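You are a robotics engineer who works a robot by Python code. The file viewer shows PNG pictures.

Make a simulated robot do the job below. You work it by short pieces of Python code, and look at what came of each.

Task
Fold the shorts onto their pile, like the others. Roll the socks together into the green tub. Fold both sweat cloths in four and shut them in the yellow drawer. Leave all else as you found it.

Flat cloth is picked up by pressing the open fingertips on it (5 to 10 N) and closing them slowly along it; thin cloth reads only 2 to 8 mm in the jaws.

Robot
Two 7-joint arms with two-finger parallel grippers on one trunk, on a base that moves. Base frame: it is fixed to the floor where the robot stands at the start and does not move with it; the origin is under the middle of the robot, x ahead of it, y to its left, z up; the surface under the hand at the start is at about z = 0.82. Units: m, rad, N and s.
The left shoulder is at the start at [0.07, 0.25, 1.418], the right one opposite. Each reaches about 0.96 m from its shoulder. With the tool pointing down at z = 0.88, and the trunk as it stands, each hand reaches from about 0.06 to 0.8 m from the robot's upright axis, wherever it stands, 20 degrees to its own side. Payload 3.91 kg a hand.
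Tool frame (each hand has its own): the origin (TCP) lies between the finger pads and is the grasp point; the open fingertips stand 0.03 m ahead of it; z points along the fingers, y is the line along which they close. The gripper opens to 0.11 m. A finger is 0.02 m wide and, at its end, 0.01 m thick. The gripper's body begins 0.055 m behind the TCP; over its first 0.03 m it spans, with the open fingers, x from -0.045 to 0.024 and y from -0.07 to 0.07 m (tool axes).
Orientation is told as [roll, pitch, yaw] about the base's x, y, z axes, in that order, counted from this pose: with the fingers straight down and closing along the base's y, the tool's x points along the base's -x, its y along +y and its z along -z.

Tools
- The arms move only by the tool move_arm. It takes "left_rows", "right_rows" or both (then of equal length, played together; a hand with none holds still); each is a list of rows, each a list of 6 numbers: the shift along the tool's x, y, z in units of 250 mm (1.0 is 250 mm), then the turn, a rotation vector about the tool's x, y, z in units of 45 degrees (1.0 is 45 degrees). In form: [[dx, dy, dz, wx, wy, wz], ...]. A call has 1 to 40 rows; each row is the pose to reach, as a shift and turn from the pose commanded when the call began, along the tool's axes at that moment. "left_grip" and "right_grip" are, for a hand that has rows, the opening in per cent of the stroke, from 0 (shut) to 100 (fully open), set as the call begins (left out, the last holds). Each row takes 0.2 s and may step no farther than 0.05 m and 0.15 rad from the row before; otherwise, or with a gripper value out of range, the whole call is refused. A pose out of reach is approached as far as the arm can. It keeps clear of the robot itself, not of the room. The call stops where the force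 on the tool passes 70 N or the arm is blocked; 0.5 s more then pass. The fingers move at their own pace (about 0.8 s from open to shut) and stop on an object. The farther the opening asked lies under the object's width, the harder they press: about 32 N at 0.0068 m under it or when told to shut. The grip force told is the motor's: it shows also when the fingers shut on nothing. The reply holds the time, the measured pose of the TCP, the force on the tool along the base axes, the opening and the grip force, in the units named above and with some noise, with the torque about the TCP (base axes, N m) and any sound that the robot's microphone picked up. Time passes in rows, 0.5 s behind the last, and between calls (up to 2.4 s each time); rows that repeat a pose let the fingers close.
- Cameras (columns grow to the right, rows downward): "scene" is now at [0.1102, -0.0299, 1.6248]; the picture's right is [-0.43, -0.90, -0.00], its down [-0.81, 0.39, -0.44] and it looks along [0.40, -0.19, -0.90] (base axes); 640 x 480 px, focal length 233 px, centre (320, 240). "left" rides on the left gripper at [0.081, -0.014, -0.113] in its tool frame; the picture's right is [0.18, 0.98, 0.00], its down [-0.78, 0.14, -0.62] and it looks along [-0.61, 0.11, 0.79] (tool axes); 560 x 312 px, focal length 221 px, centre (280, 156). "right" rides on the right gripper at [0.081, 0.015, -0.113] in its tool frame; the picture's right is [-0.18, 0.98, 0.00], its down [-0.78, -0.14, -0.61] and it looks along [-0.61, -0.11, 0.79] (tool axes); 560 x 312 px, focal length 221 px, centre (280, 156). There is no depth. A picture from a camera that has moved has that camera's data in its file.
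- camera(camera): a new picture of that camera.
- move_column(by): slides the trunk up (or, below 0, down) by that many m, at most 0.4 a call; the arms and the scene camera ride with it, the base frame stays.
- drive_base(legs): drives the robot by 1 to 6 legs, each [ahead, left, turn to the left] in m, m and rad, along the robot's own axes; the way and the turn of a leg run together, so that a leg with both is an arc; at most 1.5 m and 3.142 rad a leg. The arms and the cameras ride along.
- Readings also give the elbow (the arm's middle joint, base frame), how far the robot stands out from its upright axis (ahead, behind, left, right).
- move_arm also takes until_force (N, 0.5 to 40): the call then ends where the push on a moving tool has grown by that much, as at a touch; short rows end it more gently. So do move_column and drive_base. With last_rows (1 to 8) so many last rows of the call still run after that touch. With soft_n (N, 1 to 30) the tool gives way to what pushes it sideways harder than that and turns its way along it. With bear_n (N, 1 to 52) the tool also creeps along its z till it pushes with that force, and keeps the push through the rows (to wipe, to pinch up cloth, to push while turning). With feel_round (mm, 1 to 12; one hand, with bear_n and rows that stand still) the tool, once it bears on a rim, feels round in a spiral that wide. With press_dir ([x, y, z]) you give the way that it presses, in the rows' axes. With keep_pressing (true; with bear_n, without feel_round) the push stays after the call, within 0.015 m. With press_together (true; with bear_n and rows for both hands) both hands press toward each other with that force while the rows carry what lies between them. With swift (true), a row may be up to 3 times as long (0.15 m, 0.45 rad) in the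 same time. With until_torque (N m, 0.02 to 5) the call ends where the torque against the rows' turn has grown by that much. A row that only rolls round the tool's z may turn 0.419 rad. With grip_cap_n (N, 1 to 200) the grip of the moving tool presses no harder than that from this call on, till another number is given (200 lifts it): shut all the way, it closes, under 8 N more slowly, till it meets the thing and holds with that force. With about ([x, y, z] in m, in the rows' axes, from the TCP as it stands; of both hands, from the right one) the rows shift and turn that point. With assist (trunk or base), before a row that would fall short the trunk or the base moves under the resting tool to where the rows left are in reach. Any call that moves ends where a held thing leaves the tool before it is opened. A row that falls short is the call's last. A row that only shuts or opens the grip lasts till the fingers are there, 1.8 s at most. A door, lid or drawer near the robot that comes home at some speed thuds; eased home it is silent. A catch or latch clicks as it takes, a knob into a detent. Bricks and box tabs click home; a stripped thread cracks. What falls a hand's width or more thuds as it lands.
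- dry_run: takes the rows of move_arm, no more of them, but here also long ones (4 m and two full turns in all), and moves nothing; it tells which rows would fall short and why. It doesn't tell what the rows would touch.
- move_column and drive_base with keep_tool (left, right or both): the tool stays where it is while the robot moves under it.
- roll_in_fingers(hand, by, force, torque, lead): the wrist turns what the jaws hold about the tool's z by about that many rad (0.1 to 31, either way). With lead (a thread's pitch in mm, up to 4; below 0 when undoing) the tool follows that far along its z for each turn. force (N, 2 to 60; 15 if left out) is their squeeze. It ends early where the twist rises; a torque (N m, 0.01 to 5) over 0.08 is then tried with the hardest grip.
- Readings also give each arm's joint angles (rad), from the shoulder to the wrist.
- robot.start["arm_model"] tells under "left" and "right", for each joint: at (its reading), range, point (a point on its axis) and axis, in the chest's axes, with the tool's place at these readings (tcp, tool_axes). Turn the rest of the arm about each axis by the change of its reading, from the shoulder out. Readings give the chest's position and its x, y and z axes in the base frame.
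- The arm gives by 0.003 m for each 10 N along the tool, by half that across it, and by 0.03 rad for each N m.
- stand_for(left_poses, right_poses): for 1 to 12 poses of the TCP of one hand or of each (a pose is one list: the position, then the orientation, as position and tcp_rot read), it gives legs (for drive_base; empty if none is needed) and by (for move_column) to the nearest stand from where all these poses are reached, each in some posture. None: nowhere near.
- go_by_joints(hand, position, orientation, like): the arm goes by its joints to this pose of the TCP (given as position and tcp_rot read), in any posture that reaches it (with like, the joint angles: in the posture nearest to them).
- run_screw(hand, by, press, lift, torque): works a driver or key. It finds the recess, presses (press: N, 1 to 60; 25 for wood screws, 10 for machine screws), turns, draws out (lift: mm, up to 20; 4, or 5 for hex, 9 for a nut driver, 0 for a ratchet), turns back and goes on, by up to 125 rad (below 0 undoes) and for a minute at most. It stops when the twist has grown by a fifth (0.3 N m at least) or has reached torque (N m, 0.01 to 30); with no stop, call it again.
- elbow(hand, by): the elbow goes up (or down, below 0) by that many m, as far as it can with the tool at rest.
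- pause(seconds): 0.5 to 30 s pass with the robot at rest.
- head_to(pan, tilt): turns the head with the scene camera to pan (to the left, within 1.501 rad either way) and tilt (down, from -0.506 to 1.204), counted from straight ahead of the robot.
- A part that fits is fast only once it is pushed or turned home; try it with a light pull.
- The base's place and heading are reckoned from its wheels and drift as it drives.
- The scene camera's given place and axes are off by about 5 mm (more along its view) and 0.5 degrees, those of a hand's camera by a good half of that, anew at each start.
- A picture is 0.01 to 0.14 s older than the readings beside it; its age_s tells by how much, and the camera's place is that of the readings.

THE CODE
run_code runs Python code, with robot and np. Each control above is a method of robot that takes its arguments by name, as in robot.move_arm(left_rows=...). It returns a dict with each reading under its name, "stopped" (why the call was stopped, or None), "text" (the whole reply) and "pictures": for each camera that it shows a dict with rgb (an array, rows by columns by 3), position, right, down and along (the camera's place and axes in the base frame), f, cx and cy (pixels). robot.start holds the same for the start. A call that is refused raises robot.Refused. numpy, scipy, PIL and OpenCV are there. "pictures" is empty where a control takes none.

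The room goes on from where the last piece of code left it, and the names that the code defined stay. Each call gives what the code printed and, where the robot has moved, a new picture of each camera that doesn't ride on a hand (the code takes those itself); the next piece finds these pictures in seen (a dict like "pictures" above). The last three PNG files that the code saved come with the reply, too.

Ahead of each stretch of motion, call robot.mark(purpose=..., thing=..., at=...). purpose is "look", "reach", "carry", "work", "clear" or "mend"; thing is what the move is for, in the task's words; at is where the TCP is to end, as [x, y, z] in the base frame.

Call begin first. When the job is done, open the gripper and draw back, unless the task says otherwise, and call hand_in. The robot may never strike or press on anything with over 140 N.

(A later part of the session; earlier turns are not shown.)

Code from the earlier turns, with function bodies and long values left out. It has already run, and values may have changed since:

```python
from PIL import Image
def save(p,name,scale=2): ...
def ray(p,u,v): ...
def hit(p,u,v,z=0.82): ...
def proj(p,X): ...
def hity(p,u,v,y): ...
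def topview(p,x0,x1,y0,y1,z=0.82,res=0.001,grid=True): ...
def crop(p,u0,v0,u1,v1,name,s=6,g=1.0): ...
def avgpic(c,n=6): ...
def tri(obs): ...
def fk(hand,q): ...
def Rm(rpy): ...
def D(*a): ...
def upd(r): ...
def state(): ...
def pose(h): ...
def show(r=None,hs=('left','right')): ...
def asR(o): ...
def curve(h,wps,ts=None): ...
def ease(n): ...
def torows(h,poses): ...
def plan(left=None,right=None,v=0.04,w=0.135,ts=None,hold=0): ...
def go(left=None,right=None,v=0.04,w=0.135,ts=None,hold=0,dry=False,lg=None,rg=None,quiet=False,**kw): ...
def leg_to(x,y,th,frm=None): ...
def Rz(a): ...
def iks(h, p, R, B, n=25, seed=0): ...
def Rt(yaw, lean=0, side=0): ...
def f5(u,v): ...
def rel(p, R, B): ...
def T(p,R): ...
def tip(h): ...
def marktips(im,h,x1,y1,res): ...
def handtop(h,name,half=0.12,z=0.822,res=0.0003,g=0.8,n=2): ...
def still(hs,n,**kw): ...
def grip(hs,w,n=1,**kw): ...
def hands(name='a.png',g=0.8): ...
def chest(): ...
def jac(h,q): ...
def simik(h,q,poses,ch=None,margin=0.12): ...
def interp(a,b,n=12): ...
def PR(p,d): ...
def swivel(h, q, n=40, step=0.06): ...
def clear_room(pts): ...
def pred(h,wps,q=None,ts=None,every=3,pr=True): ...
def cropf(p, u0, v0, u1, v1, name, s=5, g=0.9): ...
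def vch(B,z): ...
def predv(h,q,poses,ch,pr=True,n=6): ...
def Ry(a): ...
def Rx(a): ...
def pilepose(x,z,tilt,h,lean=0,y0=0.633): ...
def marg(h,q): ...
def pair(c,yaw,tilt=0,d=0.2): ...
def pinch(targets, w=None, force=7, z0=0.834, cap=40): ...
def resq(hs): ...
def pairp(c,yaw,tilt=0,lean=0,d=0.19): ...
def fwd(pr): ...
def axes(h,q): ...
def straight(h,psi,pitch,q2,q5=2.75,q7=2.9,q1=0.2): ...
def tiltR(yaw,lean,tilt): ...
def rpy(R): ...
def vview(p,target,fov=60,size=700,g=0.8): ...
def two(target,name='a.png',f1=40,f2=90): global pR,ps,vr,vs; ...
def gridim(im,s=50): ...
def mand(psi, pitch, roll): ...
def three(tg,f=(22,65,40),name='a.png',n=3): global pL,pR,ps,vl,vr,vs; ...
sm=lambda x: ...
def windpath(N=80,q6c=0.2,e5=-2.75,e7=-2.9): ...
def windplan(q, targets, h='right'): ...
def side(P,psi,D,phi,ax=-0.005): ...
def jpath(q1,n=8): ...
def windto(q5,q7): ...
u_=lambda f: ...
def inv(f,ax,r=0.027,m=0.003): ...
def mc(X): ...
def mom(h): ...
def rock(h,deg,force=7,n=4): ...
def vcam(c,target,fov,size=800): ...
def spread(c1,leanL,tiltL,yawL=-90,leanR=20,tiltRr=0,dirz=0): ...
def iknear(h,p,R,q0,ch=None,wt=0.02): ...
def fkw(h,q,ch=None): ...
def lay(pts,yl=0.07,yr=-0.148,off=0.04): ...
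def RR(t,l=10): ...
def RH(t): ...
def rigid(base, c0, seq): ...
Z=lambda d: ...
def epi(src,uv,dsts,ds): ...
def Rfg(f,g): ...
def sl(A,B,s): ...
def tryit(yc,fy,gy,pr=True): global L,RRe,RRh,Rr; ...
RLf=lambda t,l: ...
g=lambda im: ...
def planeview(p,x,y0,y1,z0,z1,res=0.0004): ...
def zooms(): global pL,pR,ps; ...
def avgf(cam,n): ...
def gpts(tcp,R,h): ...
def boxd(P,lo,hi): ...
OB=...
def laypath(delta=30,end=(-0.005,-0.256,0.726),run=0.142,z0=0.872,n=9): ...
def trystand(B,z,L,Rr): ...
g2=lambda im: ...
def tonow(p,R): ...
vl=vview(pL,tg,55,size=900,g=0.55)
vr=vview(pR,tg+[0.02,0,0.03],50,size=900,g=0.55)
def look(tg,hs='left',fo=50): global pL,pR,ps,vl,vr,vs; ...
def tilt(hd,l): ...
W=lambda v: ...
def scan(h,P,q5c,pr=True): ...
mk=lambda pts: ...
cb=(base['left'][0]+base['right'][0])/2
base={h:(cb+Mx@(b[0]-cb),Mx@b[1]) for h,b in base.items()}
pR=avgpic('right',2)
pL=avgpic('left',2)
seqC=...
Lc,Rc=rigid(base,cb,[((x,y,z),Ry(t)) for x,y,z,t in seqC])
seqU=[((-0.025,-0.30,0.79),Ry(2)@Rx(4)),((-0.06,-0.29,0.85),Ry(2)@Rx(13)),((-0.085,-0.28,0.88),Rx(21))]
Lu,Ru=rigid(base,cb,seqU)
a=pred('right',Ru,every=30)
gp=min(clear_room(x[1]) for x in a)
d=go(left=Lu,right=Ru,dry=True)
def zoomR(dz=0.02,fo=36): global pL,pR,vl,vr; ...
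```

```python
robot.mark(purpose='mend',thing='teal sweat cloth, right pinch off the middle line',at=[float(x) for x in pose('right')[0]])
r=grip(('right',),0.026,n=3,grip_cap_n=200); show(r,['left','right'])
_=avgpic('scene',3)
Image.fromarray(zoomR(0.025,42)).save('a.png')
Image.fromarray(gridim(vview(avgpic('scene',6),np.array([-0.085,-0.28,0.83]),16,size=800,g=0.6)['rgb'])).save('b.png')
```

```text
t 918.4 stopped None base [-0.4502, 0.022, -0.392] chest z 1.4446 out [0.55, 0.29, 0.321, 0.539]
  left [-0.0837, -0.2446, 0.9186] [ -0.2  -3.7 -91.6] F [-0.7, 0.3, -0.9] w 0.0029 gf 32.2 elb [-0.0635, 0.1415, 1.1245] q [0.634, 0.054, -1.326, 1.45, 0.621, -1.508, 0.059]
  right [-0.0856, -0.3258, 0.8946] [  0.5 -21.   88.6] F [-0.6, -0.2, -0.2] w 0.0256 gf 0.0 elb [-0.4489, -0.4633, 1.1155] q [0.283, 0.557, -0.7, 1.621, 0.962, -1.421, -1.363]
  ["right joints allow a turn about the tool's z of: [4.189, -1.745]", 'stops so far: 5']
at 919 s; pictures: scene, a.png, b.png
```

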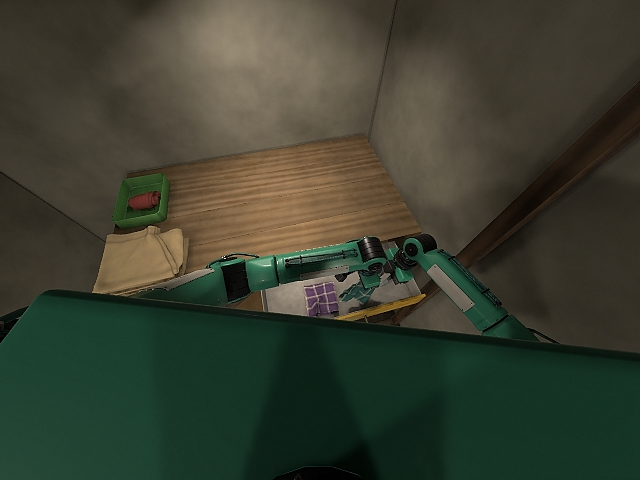

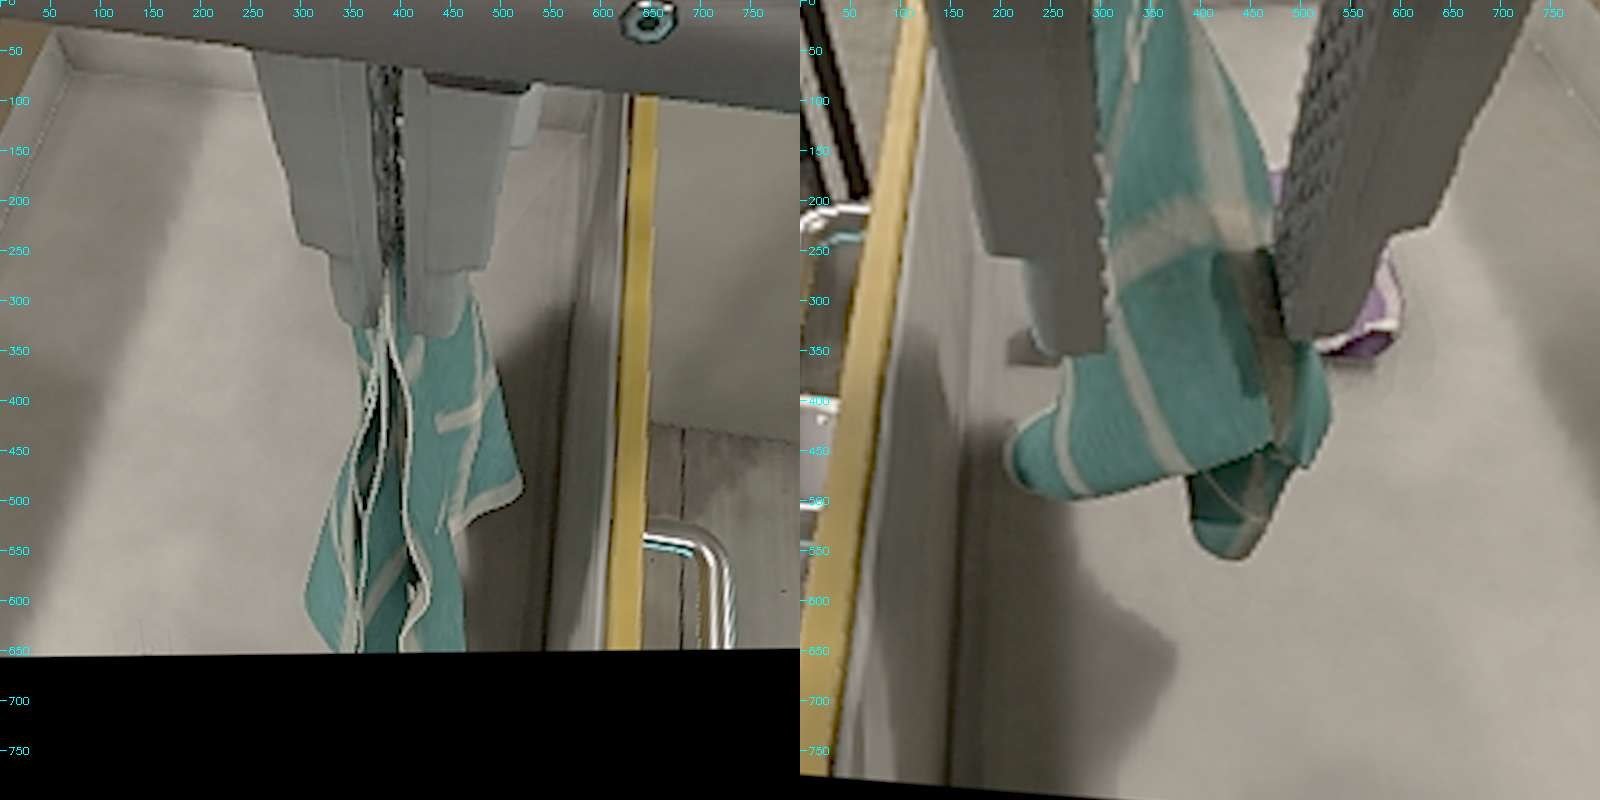

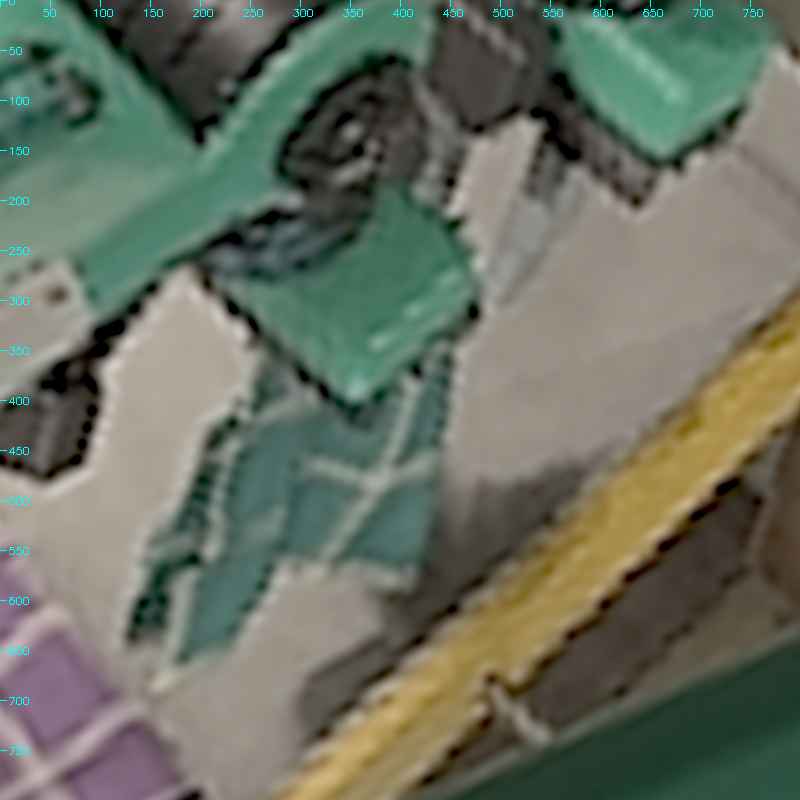

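```python
ps=avgpic('scene',4); vs=vview(ps,np.array([-0.085,-0.28,0.83]),16,size=800,g=0.6)
tl=tip('left'); p,R=pose('right'); tp=tip('right'); print(tl,tp)
for nm,uv in dict(kink=(478,452),tuck=(508,467),cross=(430,222),stripe_top=(385,30),upper1=(380,468),upper2=(275,495),upperend=(215,470),lower1=(455,520),lowerend=(435,558)).items():
    o,d=ray(vr,*uv); d/=np.linalg.norm(d)
    print(nm,[((o+d*t).round(3).tolist(),round(float(np.linalg.norm(o+d*t-tl)),3)) for t in (0.17,0.18,0.19,0.20,0.22,0.24)])
print('upper fold corner',tri([(vr,212,465),(vl,523,488)]))
print('upper fold edge stripe2',tri([(vr,272,495),(vl,500,385)]))
```

```text
[-0.0838 -0.2465  0.8887] [-0.0856 -0.315   0.8666]
kink [([-0.075, -0.33, 0.844], 0.096), ([-0.073, -0.324, 0.836], 0.094), ([-0.072, -0.318, 0.829], 0.094), ([-0.07, -0.311, 0.821], 0.094), ([-0.067, -0.298, 0.806], 0.099), ([-0.063, -0.285, 0.791], 0.107)]
tuck [([-0.07, -0.333, 0.842], 0.099), ([-0.069, -0.327, 0.835], 0.098), ([-0.067, -0.321, 0.827], 0.098), ([-0.065, -0.314, 0.82], 0.099), ([-0.061, -0.302, 0.805], 0.103), ([-0.057, -0.289, 0.79], 0.111)]
cross [([-0.079, -0.304, 0.871], 0.061), ([-0.078, -0.296, 0.865], 0.056), ([-0.076, -0.288, 0.859], 0.052), ([-0.075, -0.28, 0.853], 0.05), ([-0.072, -0.264, 0.842], 0.052), ([-0.07, -0.249, 0.83], 0.061)]
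stripe_top [([-0.084, -0.289, 0.896], 0.043), ([-0.083, -0.28, 0.891], 0.033), ([-0.082, -0.271, 0.887], 0.024), ([-0.081, -0.262, 0.883], 0.017), ([-0.079, -0.244, 0.874], 0.016), ([-0.077, -0.226, 0.865], 0.032)]
upper1 [([-0.091, -0.33, 0.842], 0.096), ([-0.09, -0.323, 0.834], 0.095), ([-0.09, -0.317, 0.826], 0.094), ([-0.089, -0.31, 0.819], 0.095), ([-0.087, -0.297, 0.804], 0.099), ([-0.086, -0.285, 0.789], 0.107)]
upper2 [([-0.108, -0.332, 0.84], 0.101), ([-0.109, -0.325, 0.832], 0.1), ([-0.109, -0.319, 0.824], 0.1), ([-0.109, -0.313, 0.817], 0.101), ([-0.11, -0.3, 0.801], 0.106), ([-0.11, -0.287, 0.786], 0.114)]
upperend [([-0.117, -0.328, 0.843], 0.099), ([-0.118, -0.322, 0.836], 0.098), ([-0.119, -0.315, 0.828], 0.098), ([-0.12, -0.308, 0.821], 0.099), ([-0.122, -0.295, 0.806], 0.103), ([-0.123, -0.282, 0.791], 0.111)]
lower1 [([-0.08, -0.338, 0.836], 0.106), ([-0.078, -0.332, 0.829], 0.105), ([-0.077, -0.326, 0.821], 0.105), ([-0.076, -0.32, 0.813], 0.106), ([-0.073, -0.308, 0.797], 0.111), ([-0.07, -0.296, 0.781], 0.119)]
lowerend [([-0.084, -0.342, 0.833], 0.111), ([-0.083, -0.337, 0.825], 0.111), ([-0.081, -0.331, 0.816], 0.111), ([-0.08, -0.325, 0.808], 0.112), ([-0.078, -0.314, 0.792], 0.118), ([-0.076, -0.302, 0.776], 0.126)]
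upper fold corner (array([-0.1277, -0.2497,  0.7563]), [array([ 1.4, -0. ]), array([1.1, 0.1])])
upper fold edge stripe2 (array([-0.1126, -0.2796,  0.7772]), [array([-4.6,  0.2]), array([-3.1, -0.4])])
at 919 s; pictures: none, as the robot has not moved
```

```python
Rg=Rx(23)@R; tg=np.array([-0.0765,-0.300,0.830])
wr=[T((-0.080,-0.322,0.856),Rx(14)@R),T(tg,Rg)]
a=pred('right',wr,every=30); gp=min(clear_room(x[1]) for x in a); print(gp,Rg[:,2])
d=go(right=wr,dry=True)
if gp>0.045 and 'every row' in d['text']:
    robot.mark(purpose='mend',thing='teal sweat cloth, take the fold again on its middle line',at=[float(x) for x in wr[-1][0]])
    r=go(right=wr,v=0.01,w=0.07,rg=0.046)
    Image.fromarray(zoomR(0.008,42)).save('a.png')
    Image.fromarray(gridim(vview(avgpic('scene',6),np.array([-0.085,-0.28,0.83]),16,size=800,g=0.6)['rgb'])).save('b.png')
```

```text
right [-0.083 -0.338  0.89 ] q [ 0.29  0.56 -0.65  1.52  1.12 -1.4  -1.5 ] elb [-0.45 -0.46  1.12] gap 0.091 err 0.000 0.000
   right [-0.076 -0.321  0.852] q [ 0.29  0.47 -0.6   1.27  1.35 -1.39 -1.75] elb [-0.43 -0.44  1.1 ] gap 0.118 err 0.000 0.000
0.09133735785118254 [-0.0001  0.6951 -0.7189]
3 rows: every row is in reach
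t 921.9 stopped None base [-0.4502, 0.022, -0.392] chest z 1.4446 out [0.575, 0.29, 0.321, 0.504]
  right [-0.0754, -0.3207, 0.8519] [  0.7 -43.8  88.5] F [0.2, 0.1, 0.0] w 0.0457 gf 0.1 elb [-0.4334, -0.4346, 1.099] q [0.284, 0.463, -0.593, 1.281, 1.335, -1.391, -1.742]
  ["right joints allow a turn about the tool's z of: [5.061, -1.222]", 'stops so far: 5']
at 922 s; pictures: scene, a.png, b.png
```

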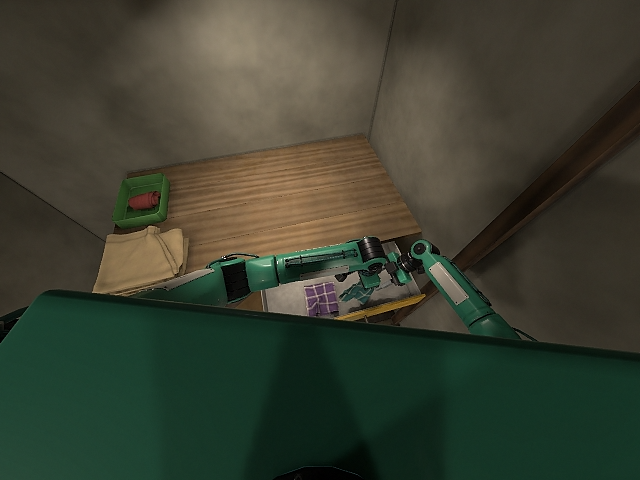

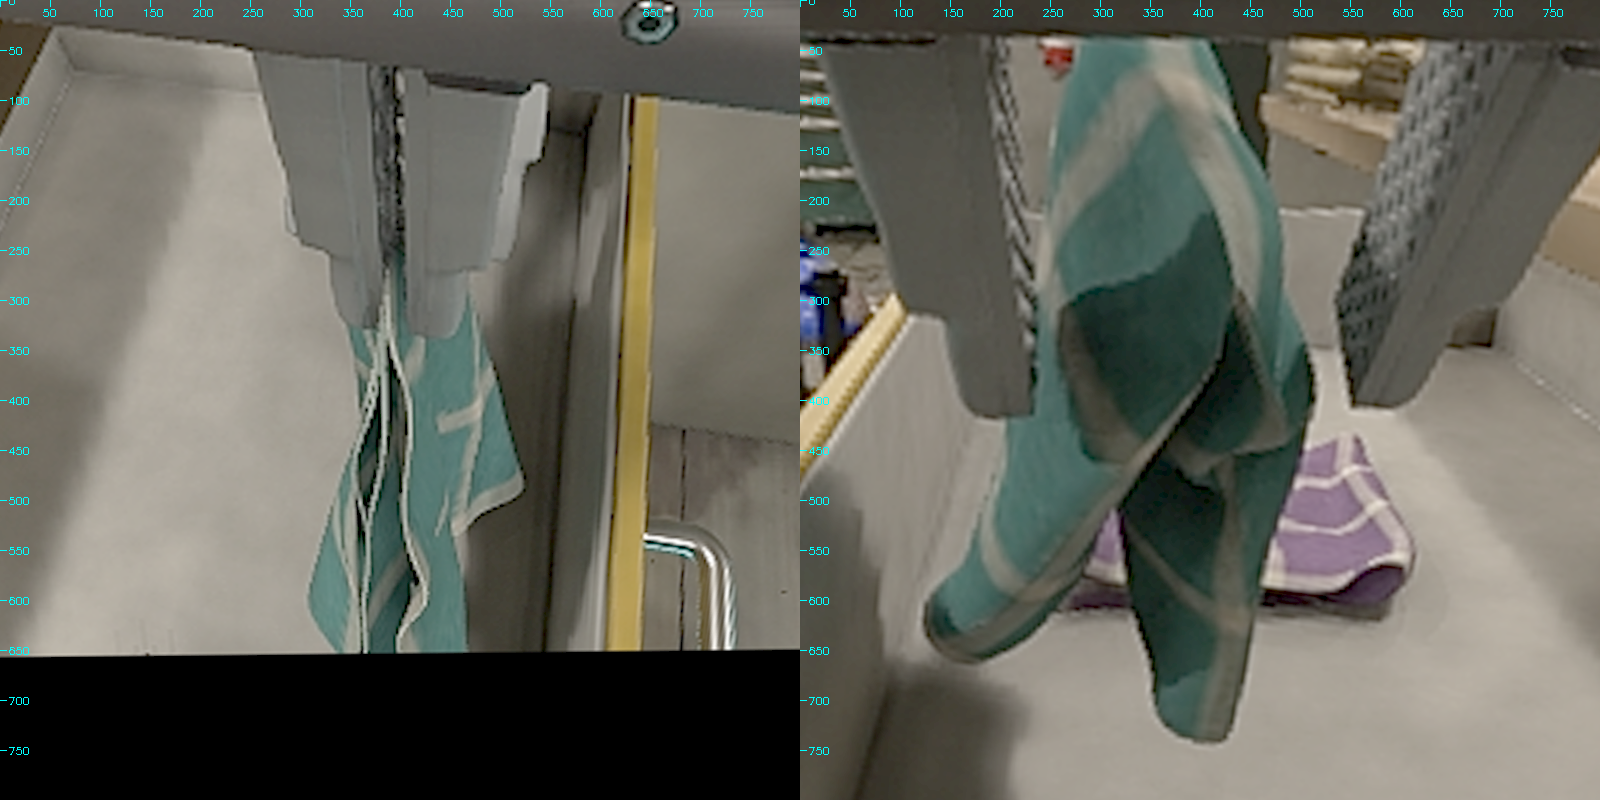

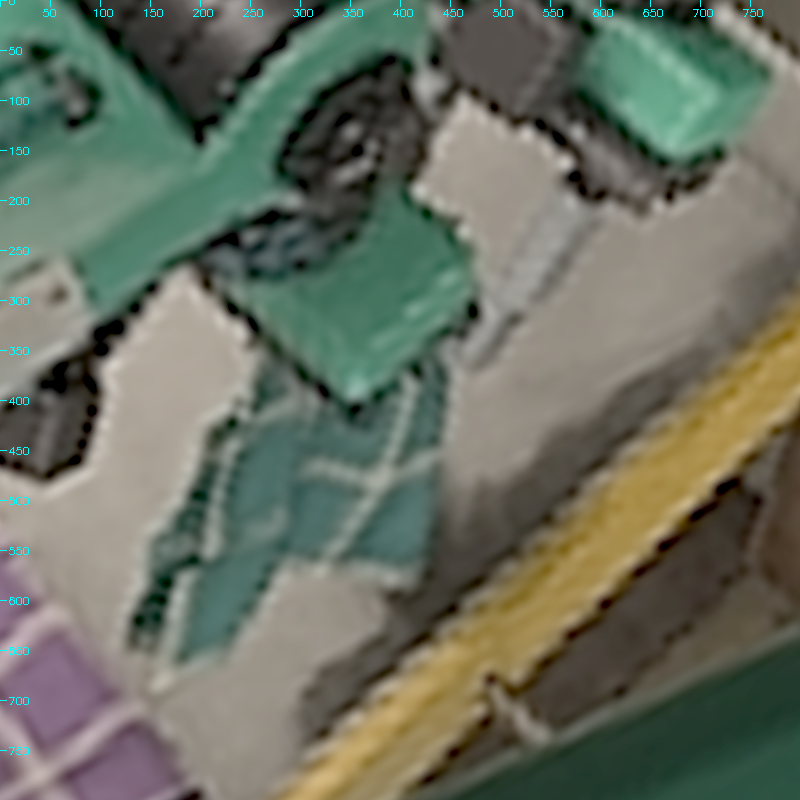

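```python
p,R=pose('right'); tp=tip('right')
def online(A,B,uv):
    ts=np.linspace(-0.5,2.0,251); P=[np.array(A)+(np.array(B)-np.array(A))*t for t in ts]; e=[np.linalg.norm(proj(vr,x)-uv) for x in P]; i=int(np.argmin(e)); return P[i].round(4),round(e[i],1),(R.T@(P[i]-tp)).round(4)
print('kink',online((-0.075,-0.33,0.844),(-0.067,-0.298,0.806),np.array([437,292])))
print('tuck',online((-0.07,-0.333,0.842),(-0.061,-0.302,0.805),np.array([483,428])))
print('cross',online((-0.079,-0.304,0.871),(-0.072,-0.264,0.842),np.array([365,85])))
print('upper1',online((-0.091,-0.33,0.842),(-0.087,-0.297,0.804),np.array([325,468])))
print(R.round(2),tp,tip('left'))
```

```text
kink (array([-0.0757, -0.3329,  0.8474]), np.float64(10.7), array([ 0.0119,  0.0001, -0.0352]))
tuck (array([-0.0655, -0.3175,  0.8235]), np.float64(3.1), array([ 0.0172, -0.0101, -0.0072]))
cross (array([-0.0791, -0.3044,  0.8713]), np.float64(11.6), array([-0.0251,  0.0041, -0.0327]))
upper1 (array([-0.088 , -0.3049,  0.8131]), np.float64(1.7), array([0.0157, 0.0125, 0.0088]))
[[-0.02 -1.    0.01]
 [-0.72  0.02  0.69]
 [-0.69  0.01 -0.72]] [-0.0752 -0.2999  0.8303] [-0.0837 -0.2464  0.8888]
at 922 s; pictures: none, as the robot has not moved
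```

```python
t1=tp+R@np.array([0.0,0.001,-0.018])
robot.mark(purpose='mend',thing='teal sweat cloth, take the fold again on its middle line',at=[float(x) for x in T(t1,R)[0]])
r=go(right=[T(t1,R)],v=0.008,quiet=True)
r=grip(('right',),0,n=1,grip_cap_n=200); show(r,['right'])
Image.fromarray(zoomR(0.02,42)).save('a.png')
print(np.linalg.norm(tip('left')-tip('right')))
```

```text
t 923.6 stopped None base [-0.4502, 0.022, -0.392] chest z 1.4446 out [0.579, 0.29, 0.321, 0.513]
  right [-0.075, -0.3337, 0.8658] [  0.9 -43.8  88.5] F [-0.3, 0.9, 0.5] w 0.0024 gf 31.8 elb [-0.435, -0.4435, 1.1069] q [0.288, 0.489, -0.579, 1.309, 1.353, -1.415, -1.731]
  ["right joints allow a turn about the tool's z of: [5.061, -1.222]", 'stops so far: 5']
0.08049298161275897
at 924 s; pictures: scene, a.png
```

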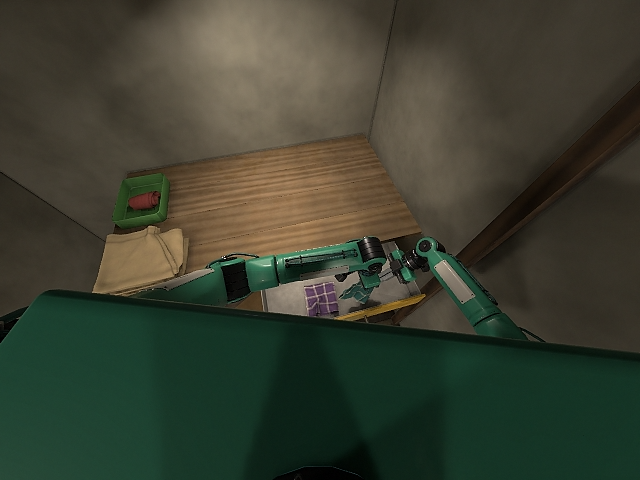

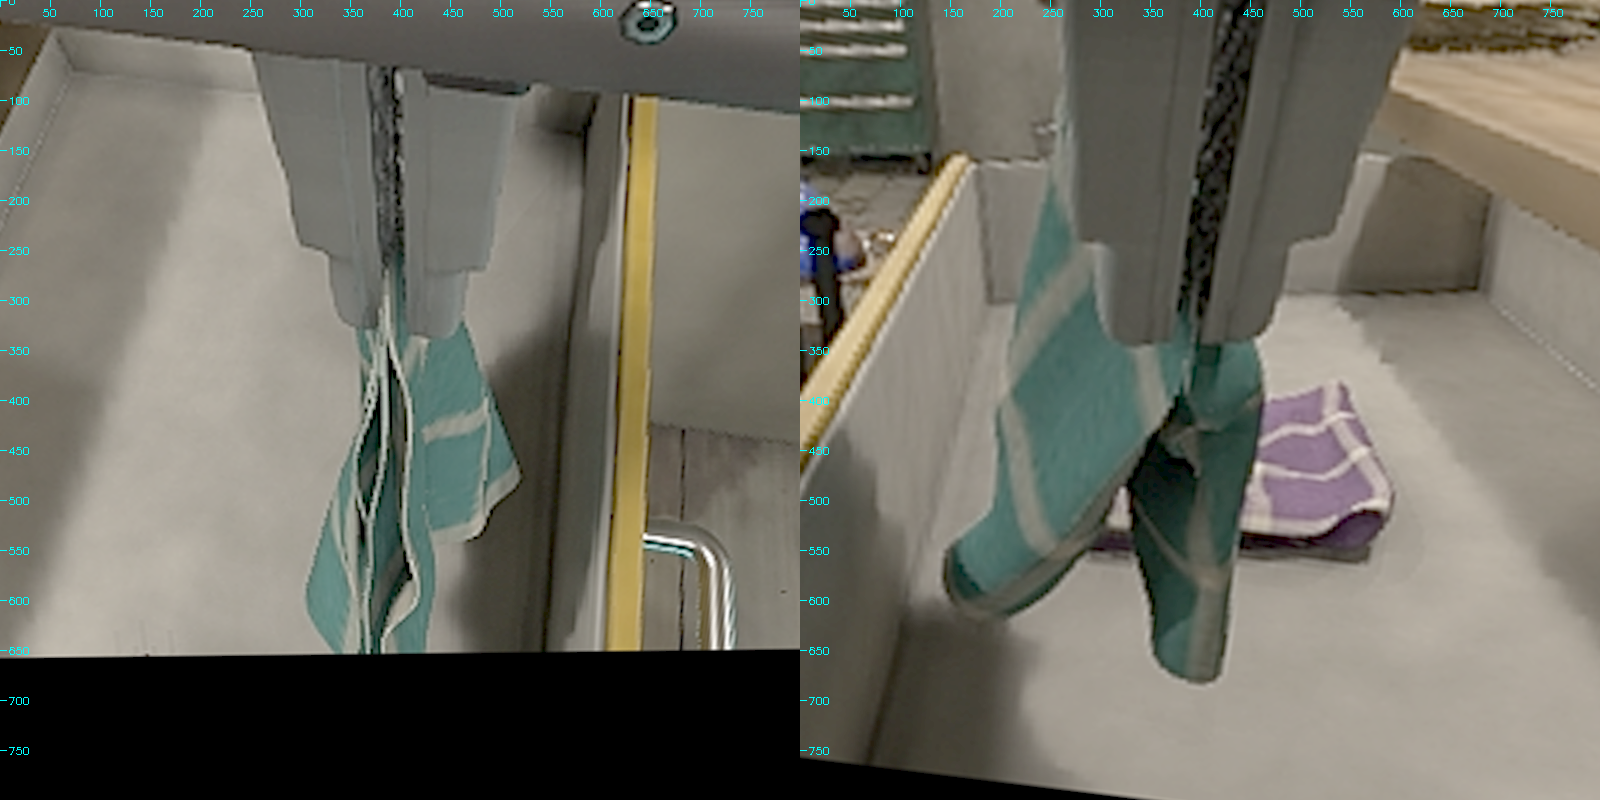

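```python
base['right']=(base['right'][0]+np.array([0,-0.002,0.001]),base['right'][1])
seqU=[((-0.12,-0.28,0.897),Ry(4)@Rx(16)),((-0.19,-0.284,0.914),Ry(11)@Rx(5)),((-0.245,-0.288,0.90),Ry(16)),((-0.256,-0.288,0.866),Ry(20))]
Lu,Ru=rigid(base,cb,seqU)
pl=plan(Lu,Ru,v=0.022,w=0.1); ds=[round(float(np.linalg.norm((x[0]+0.03*x[1][:,2])-(y[0]+0.03*y[1][:,2]))),3) for x,y in zip(pl['left'],pl['right'])]; print(ds)
a=pred('right',Ru,every=30); gp=min(clear_room(x[1]) for x in a); print(gp)
d=go(left=Lu,right=Ru,v=0.022,w=0.1,dry=True)
if gp>0.045 and max(ds)<0.084 and 'every row' in d['text']:
    robot.mark(purpose='carry',thing='teal sweat cloth, lay flat in the yellow drawer',at=[float(x) for x in Ru[-1][0]])
    r=go(left=Lu,right=Ru,v=0.022,w=0.1,hold=1)
    Image.fromarray(zoomR(0.03,42)).save('a.png')
    Image.fromarray(g(np.hstack([topview(p,-0.35,-0.1,-0.42,-0.15,z=zz,res=0.0004) for p,zz in ((pL,0.765),(pR,0.765))]))).save('b.png')
```

```text
[0.083, 0.087, 0.091, 0.093, 0.095, 0.096, 0.097, 0.098, 0.099, 0.098, 0.095, 0.09, 0.087, 0.084, 0.08, 0.079, 0.079, 0.078, 0.078]
   right [-0.076 -0.333  0.871] q [ 0.29  0.5  -0.6   1.34  1.31 -1.41 -1.68] elb [-0.43 -0.45  1.11] gap 0.107 err 0.000 0.000
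   right [-0.244 -0.328  0.895] q [ 0.18  0.71 -0.9   1.89  0.74 -1.74 -1.05] elb [-0.51 -0.49  1.14] gap 0.062 err 0.000 0.000
0.05228047838553569
19 rows: every row is in reach
at 924 s; pictures: scene
```

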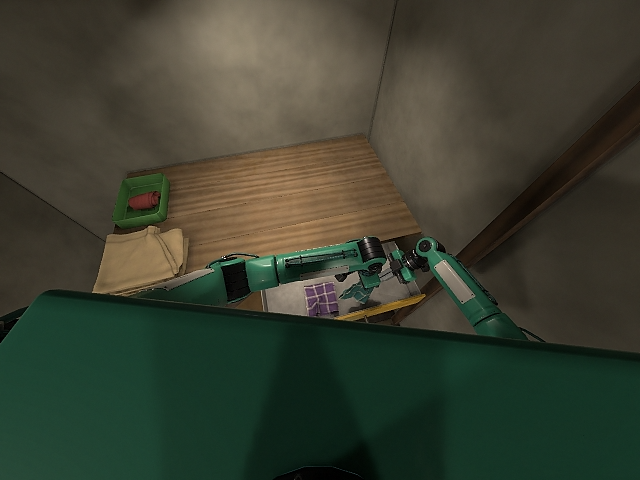

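```python
ts=[0.36,0.62,0.83,1.0]
pl=plan(Lu,Ru,v=0.022,w=0.1,ts=ts); ds=[round(float(np.linalg.norm((x[0]+0.03*x[1][:,2])-(y[0]+0.03*y[1][:,2]))),3) for x,y in zip(pl['left'],pl['right'])]; print(ds)
d=go(left=Lu,right=Ru,v=0.022,w=0.1,ts=ts,dry=True)
if max(ds)<0.084 and 'every row' in d['text']:
    robot.mark(purpose='carry',thing='teal sweat cloth, lay flat in the yellow drawer',at=[float(x) for x in Ru[-1][0]])
    r=go(left=Lu,right=Ru,v=0.022,w=0.1,ts=ts,hold=1)
    Image.fromarray(zoomR(0.03,42)).save('a.png')
    Image.fromarray(g(np.hstack([topview(p,-0.35,-0.1,-0.42,-0.15,z=zz,res=0.0004) for p,zz in ((pL,0.765),(pR,0.765))]))).save('b.png')
```

```text
[0.079, 0.078, 0.077, 0.076, 0.077, 0.078, 0.077, 0.077, 0.078, 0.078, 0.078, 0.078, 0.078, 0.078, 0.078, 0.078]
16 rows: every row is in reach
t 927.5 stopped None base [-0.4502, 0.022, -0.392] chest z 1.4432 out [0.443, 0.29, 0.353, 0.587]
  left [-0.2494, -0.2365, 0.8906] [-21.9 -23.6 -82.5] F [-0.6, -0.8, 0.6] w 0.0029 gf 31.8 elb [-0.1499, 0.212, 1.0699] q [0.328, 0.143, -1.318, 1.639, 0.653, -1.112, 0.105]
  right [-0.2451, -0.3263, 0.8956] [19.9  0.3 88.8] F [-0.4, 0.3, -0.2] w 0.0024 gf 31.8 elb [-0.5064, -0.4909, 1.1377] q [0.187, 0.716, -0.904, 1.901, 0.749, -1.744, -1.037]
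  ["left joints allow a turn about the tool's z of: [4.887, -2.094]", "right joints allow a turn about the tool's z of: [4.538, -2.094]", 'stops so far: 5']
at 929 s; pictures: scene, a.png, b.png
```

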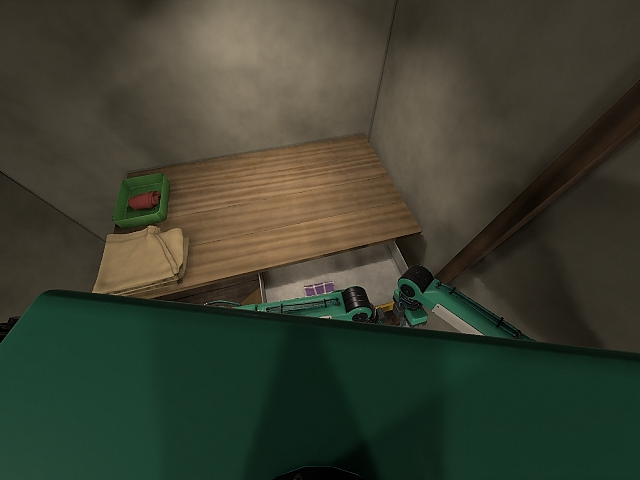

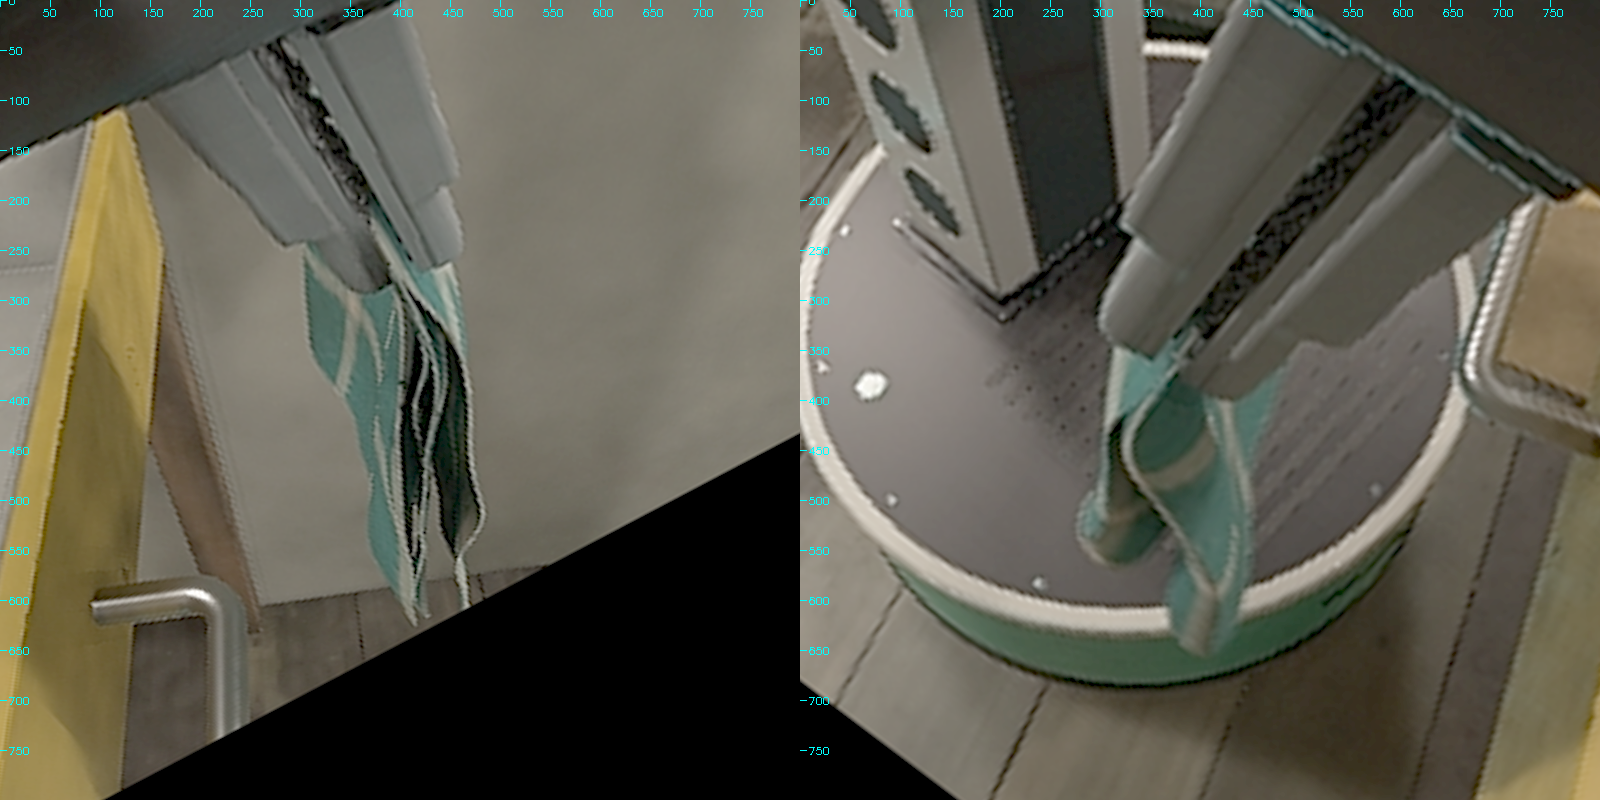

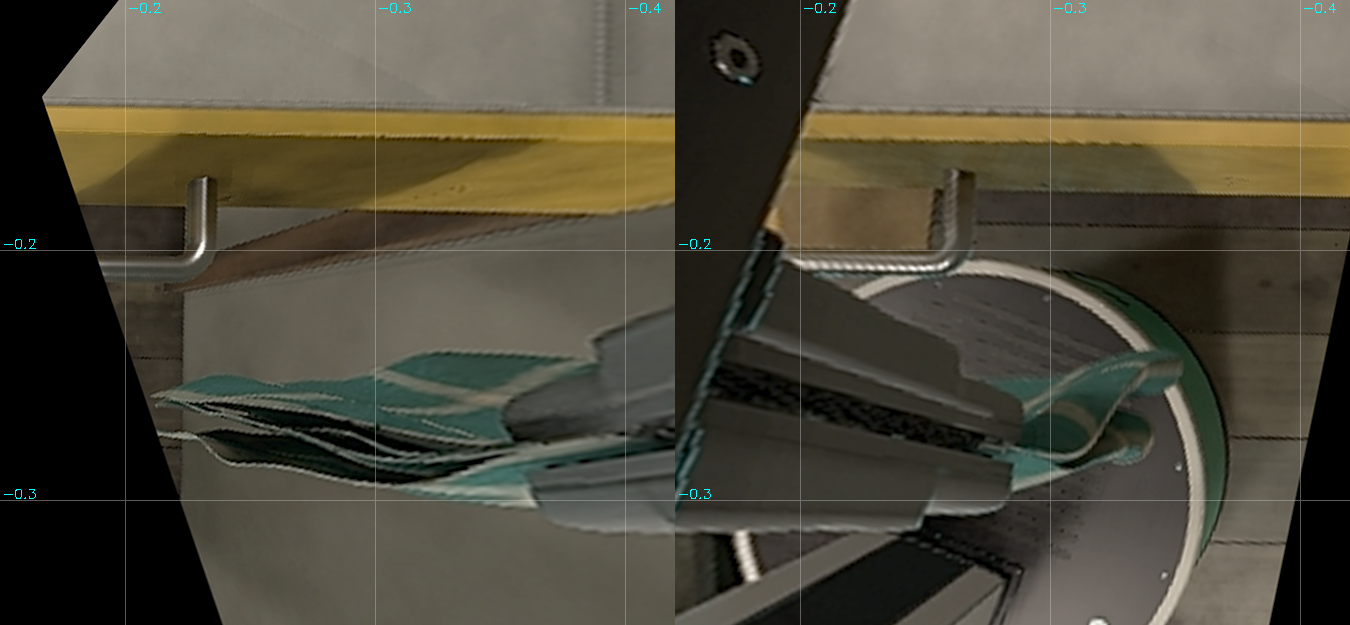

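```python
seqC=[(-0.225,-0.288,0.848,19),(-0.19,-0.289,0.833,17),(-0.145,-0.29,0.815,15),(-0.10,-0.29,0.79,15),(-0.06,-0.29,0.765,12),(-0.03,-0.29,0.742,5),(-0.003,-0.29,0.722,-2)]
Lc,Rc=rigid(base,cb,[((x,y,z),Ry(t)) for x,y,z,t in seqC])
dd_=np.cumsum([0.036,0.038,0.048,0.051,0.047,0.04,0.036]); ts=list(dd_/dd_[-1]); ts[-1]=1.0
d=go(left=Lc,right=Rc,v=0.018,ts=ts,dry=True)
if 'every row' in d['text']:
    robot.mark(purpose='carry',thing='teal sweat cloth, lay flat in the yellow drawer',at=[float(x) for x in Rc[-1][0]])
    r=go(left=Lc,right=Rc,v=0.018,ts=ts)
    three(np.array([-0.055,-0.29,0.71]),(22,75,60))
    a_=topview(pL,-0.17,0.05,-0.40,-0.17,z=0.710,res=0.0003); b_=topview(pR,-0.17,0.05,-0.40,-0.17,z=0.710,res=0.0003)
    Image.fromarray(np.hstack([g(a_),g(b_)])).save('b.png')
```

```text
19 rows: every row is in reach
t 932.9 stopped None base [-0.4502, 0.022, -0.392] chest z 1.4436 out [0.603, 0.29, 0.342, 0.434]
  left [-0.0042, -0.2406, 0.7536] [  2.5 -25.  -92.6] F [-0.7, 0.4, -0.4] w 0.0029 gf 32.5 elb [-0.0967, 0.1595, 1.1002] q [0.522, 0.068, -1.272, 0.955, 0.689, -0.696, -0.335]
  right [-0.0045, -0.3299, 0.7518] [-2.2  0.3 89. ] F [-0.8, 0.0, -0.1] w 0.0024 gf 32.2 elb [-0.3392, -0.3905, 1.102] q [0.459, 0.283, -0.941, 1.047, 0.56, -1.143, -1.319]
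  ["left joints allow a turn about the tool's z of: [3.665, -2.269]", "right joints allow a turn about the tool's z of: [3.665, -1.92]", 'stops so far: 5']
at 933 s; pictures: scene, a.png, b.png
```

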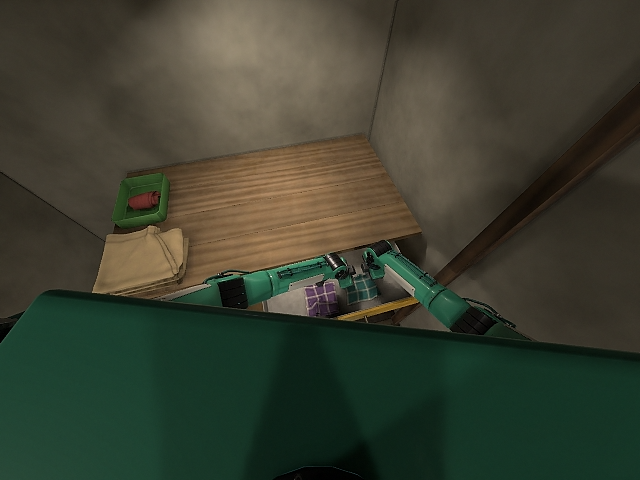

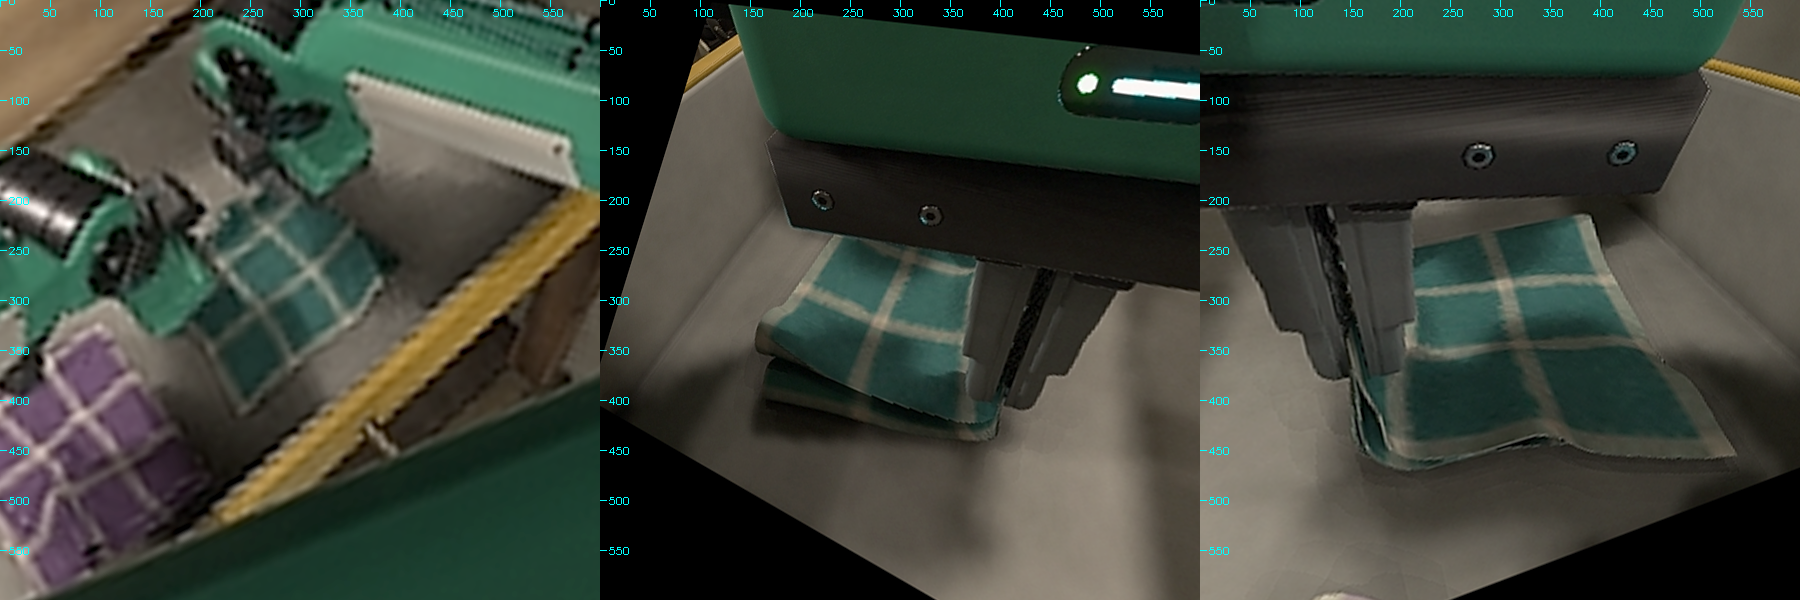

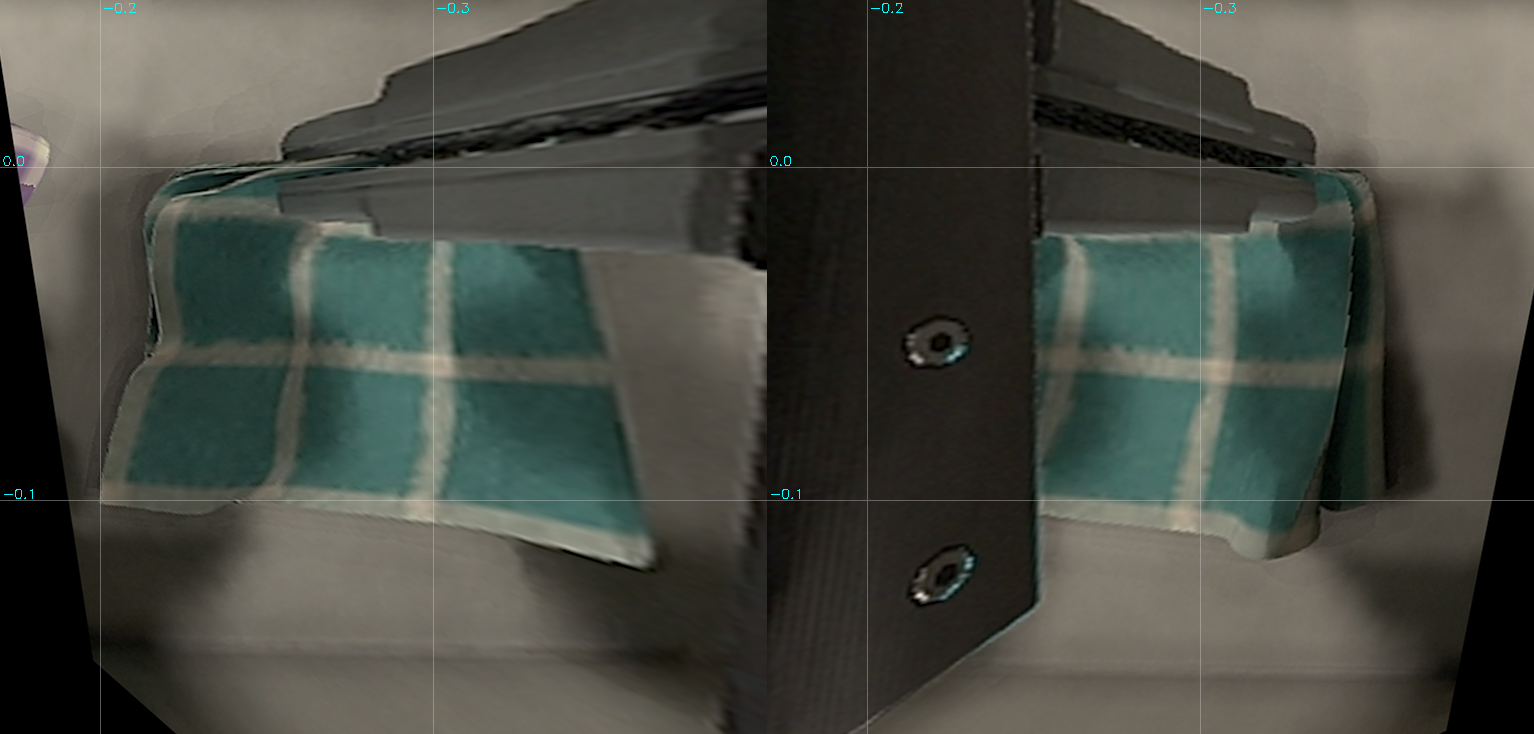

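```python
tl,tr=tip('left'),tip('right'); Rl,Rr_=pose('left')[1],pose('right')[1]
robot.mark(purpose='clear',thing='teal sweat cloth',at=[0.0,-0.2,0.86])
r=go(left=[T(tl+[0.006,0,0],Rl)],right=[T(tr+[0.007,0,0],Rr_)],lg=0.03,rg=0.03,grip_cap_n=200,hold=3,quiet=True)
L=[T(tl+[0.007,0.004,0.02],Rl),T(tl+[0.005,0.02,0.055],Rl),T((-0.02,-0.13,0.82),Rl)]
Rr=[T(tr+[0.008,0,0.02],Rr_),T(tr+[0.005,0,0.055],Rr_),T((-0.03,-0.30,0.82),Rr_)]
r=go(left=L,right=Rr,v=0.02,ts=[0.2,0.45,1.0])
pR=avgpic('right',4); pL=avgpic('left',4); ps=avgpic('scene',6)
Image.fromarray(np.hstack([g(pL['rgb']),g(pR['rgb'])])).resize((1904,530)).save('a.png')
Image.fromarray(g(np.hstack([topview(p,-0.17,0.07,-0.40,0.0,z=0.710,res=0.00045) for p in (pL,pR)]))).save('b.png')
```

```text
t 937.8 stopped None base [-0.4502, 0.022, -0.392] chest z 1.4443 out [0.568, 0.29, 0.494, 0.48]
  left [-0.0216, -0.1179, 0.8475] [  2.4 -25.  -92.7] F [0.4, -1.0, -0.5] w 0.0298 gf 0.1 elb [-0.0791, 0.3188, 1.1184] q [0.445, 0.468, -1.246, 1.607, 0.607, -0.911, -0.148]
  right [-0.0318, -0.3004, 0.8509] [-2.2  0.3 89. ] F [-0.2, -0.3, -0.5] w 0.0296 gf 0.0 elb [-0.382, -0.4308, 1.1085] q [0.414, 0.407, -0.929, 1.478, 0.553, -1.407, -1.159]
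  ["left joints allow a turn about the tool's z of: [4.363, -3.316]", "right joints allow a turn about the tool's z of: [3.142, -2.269]", 'stops so far: 5']
at 938 s; pictures: scene, a.png, b.png
```

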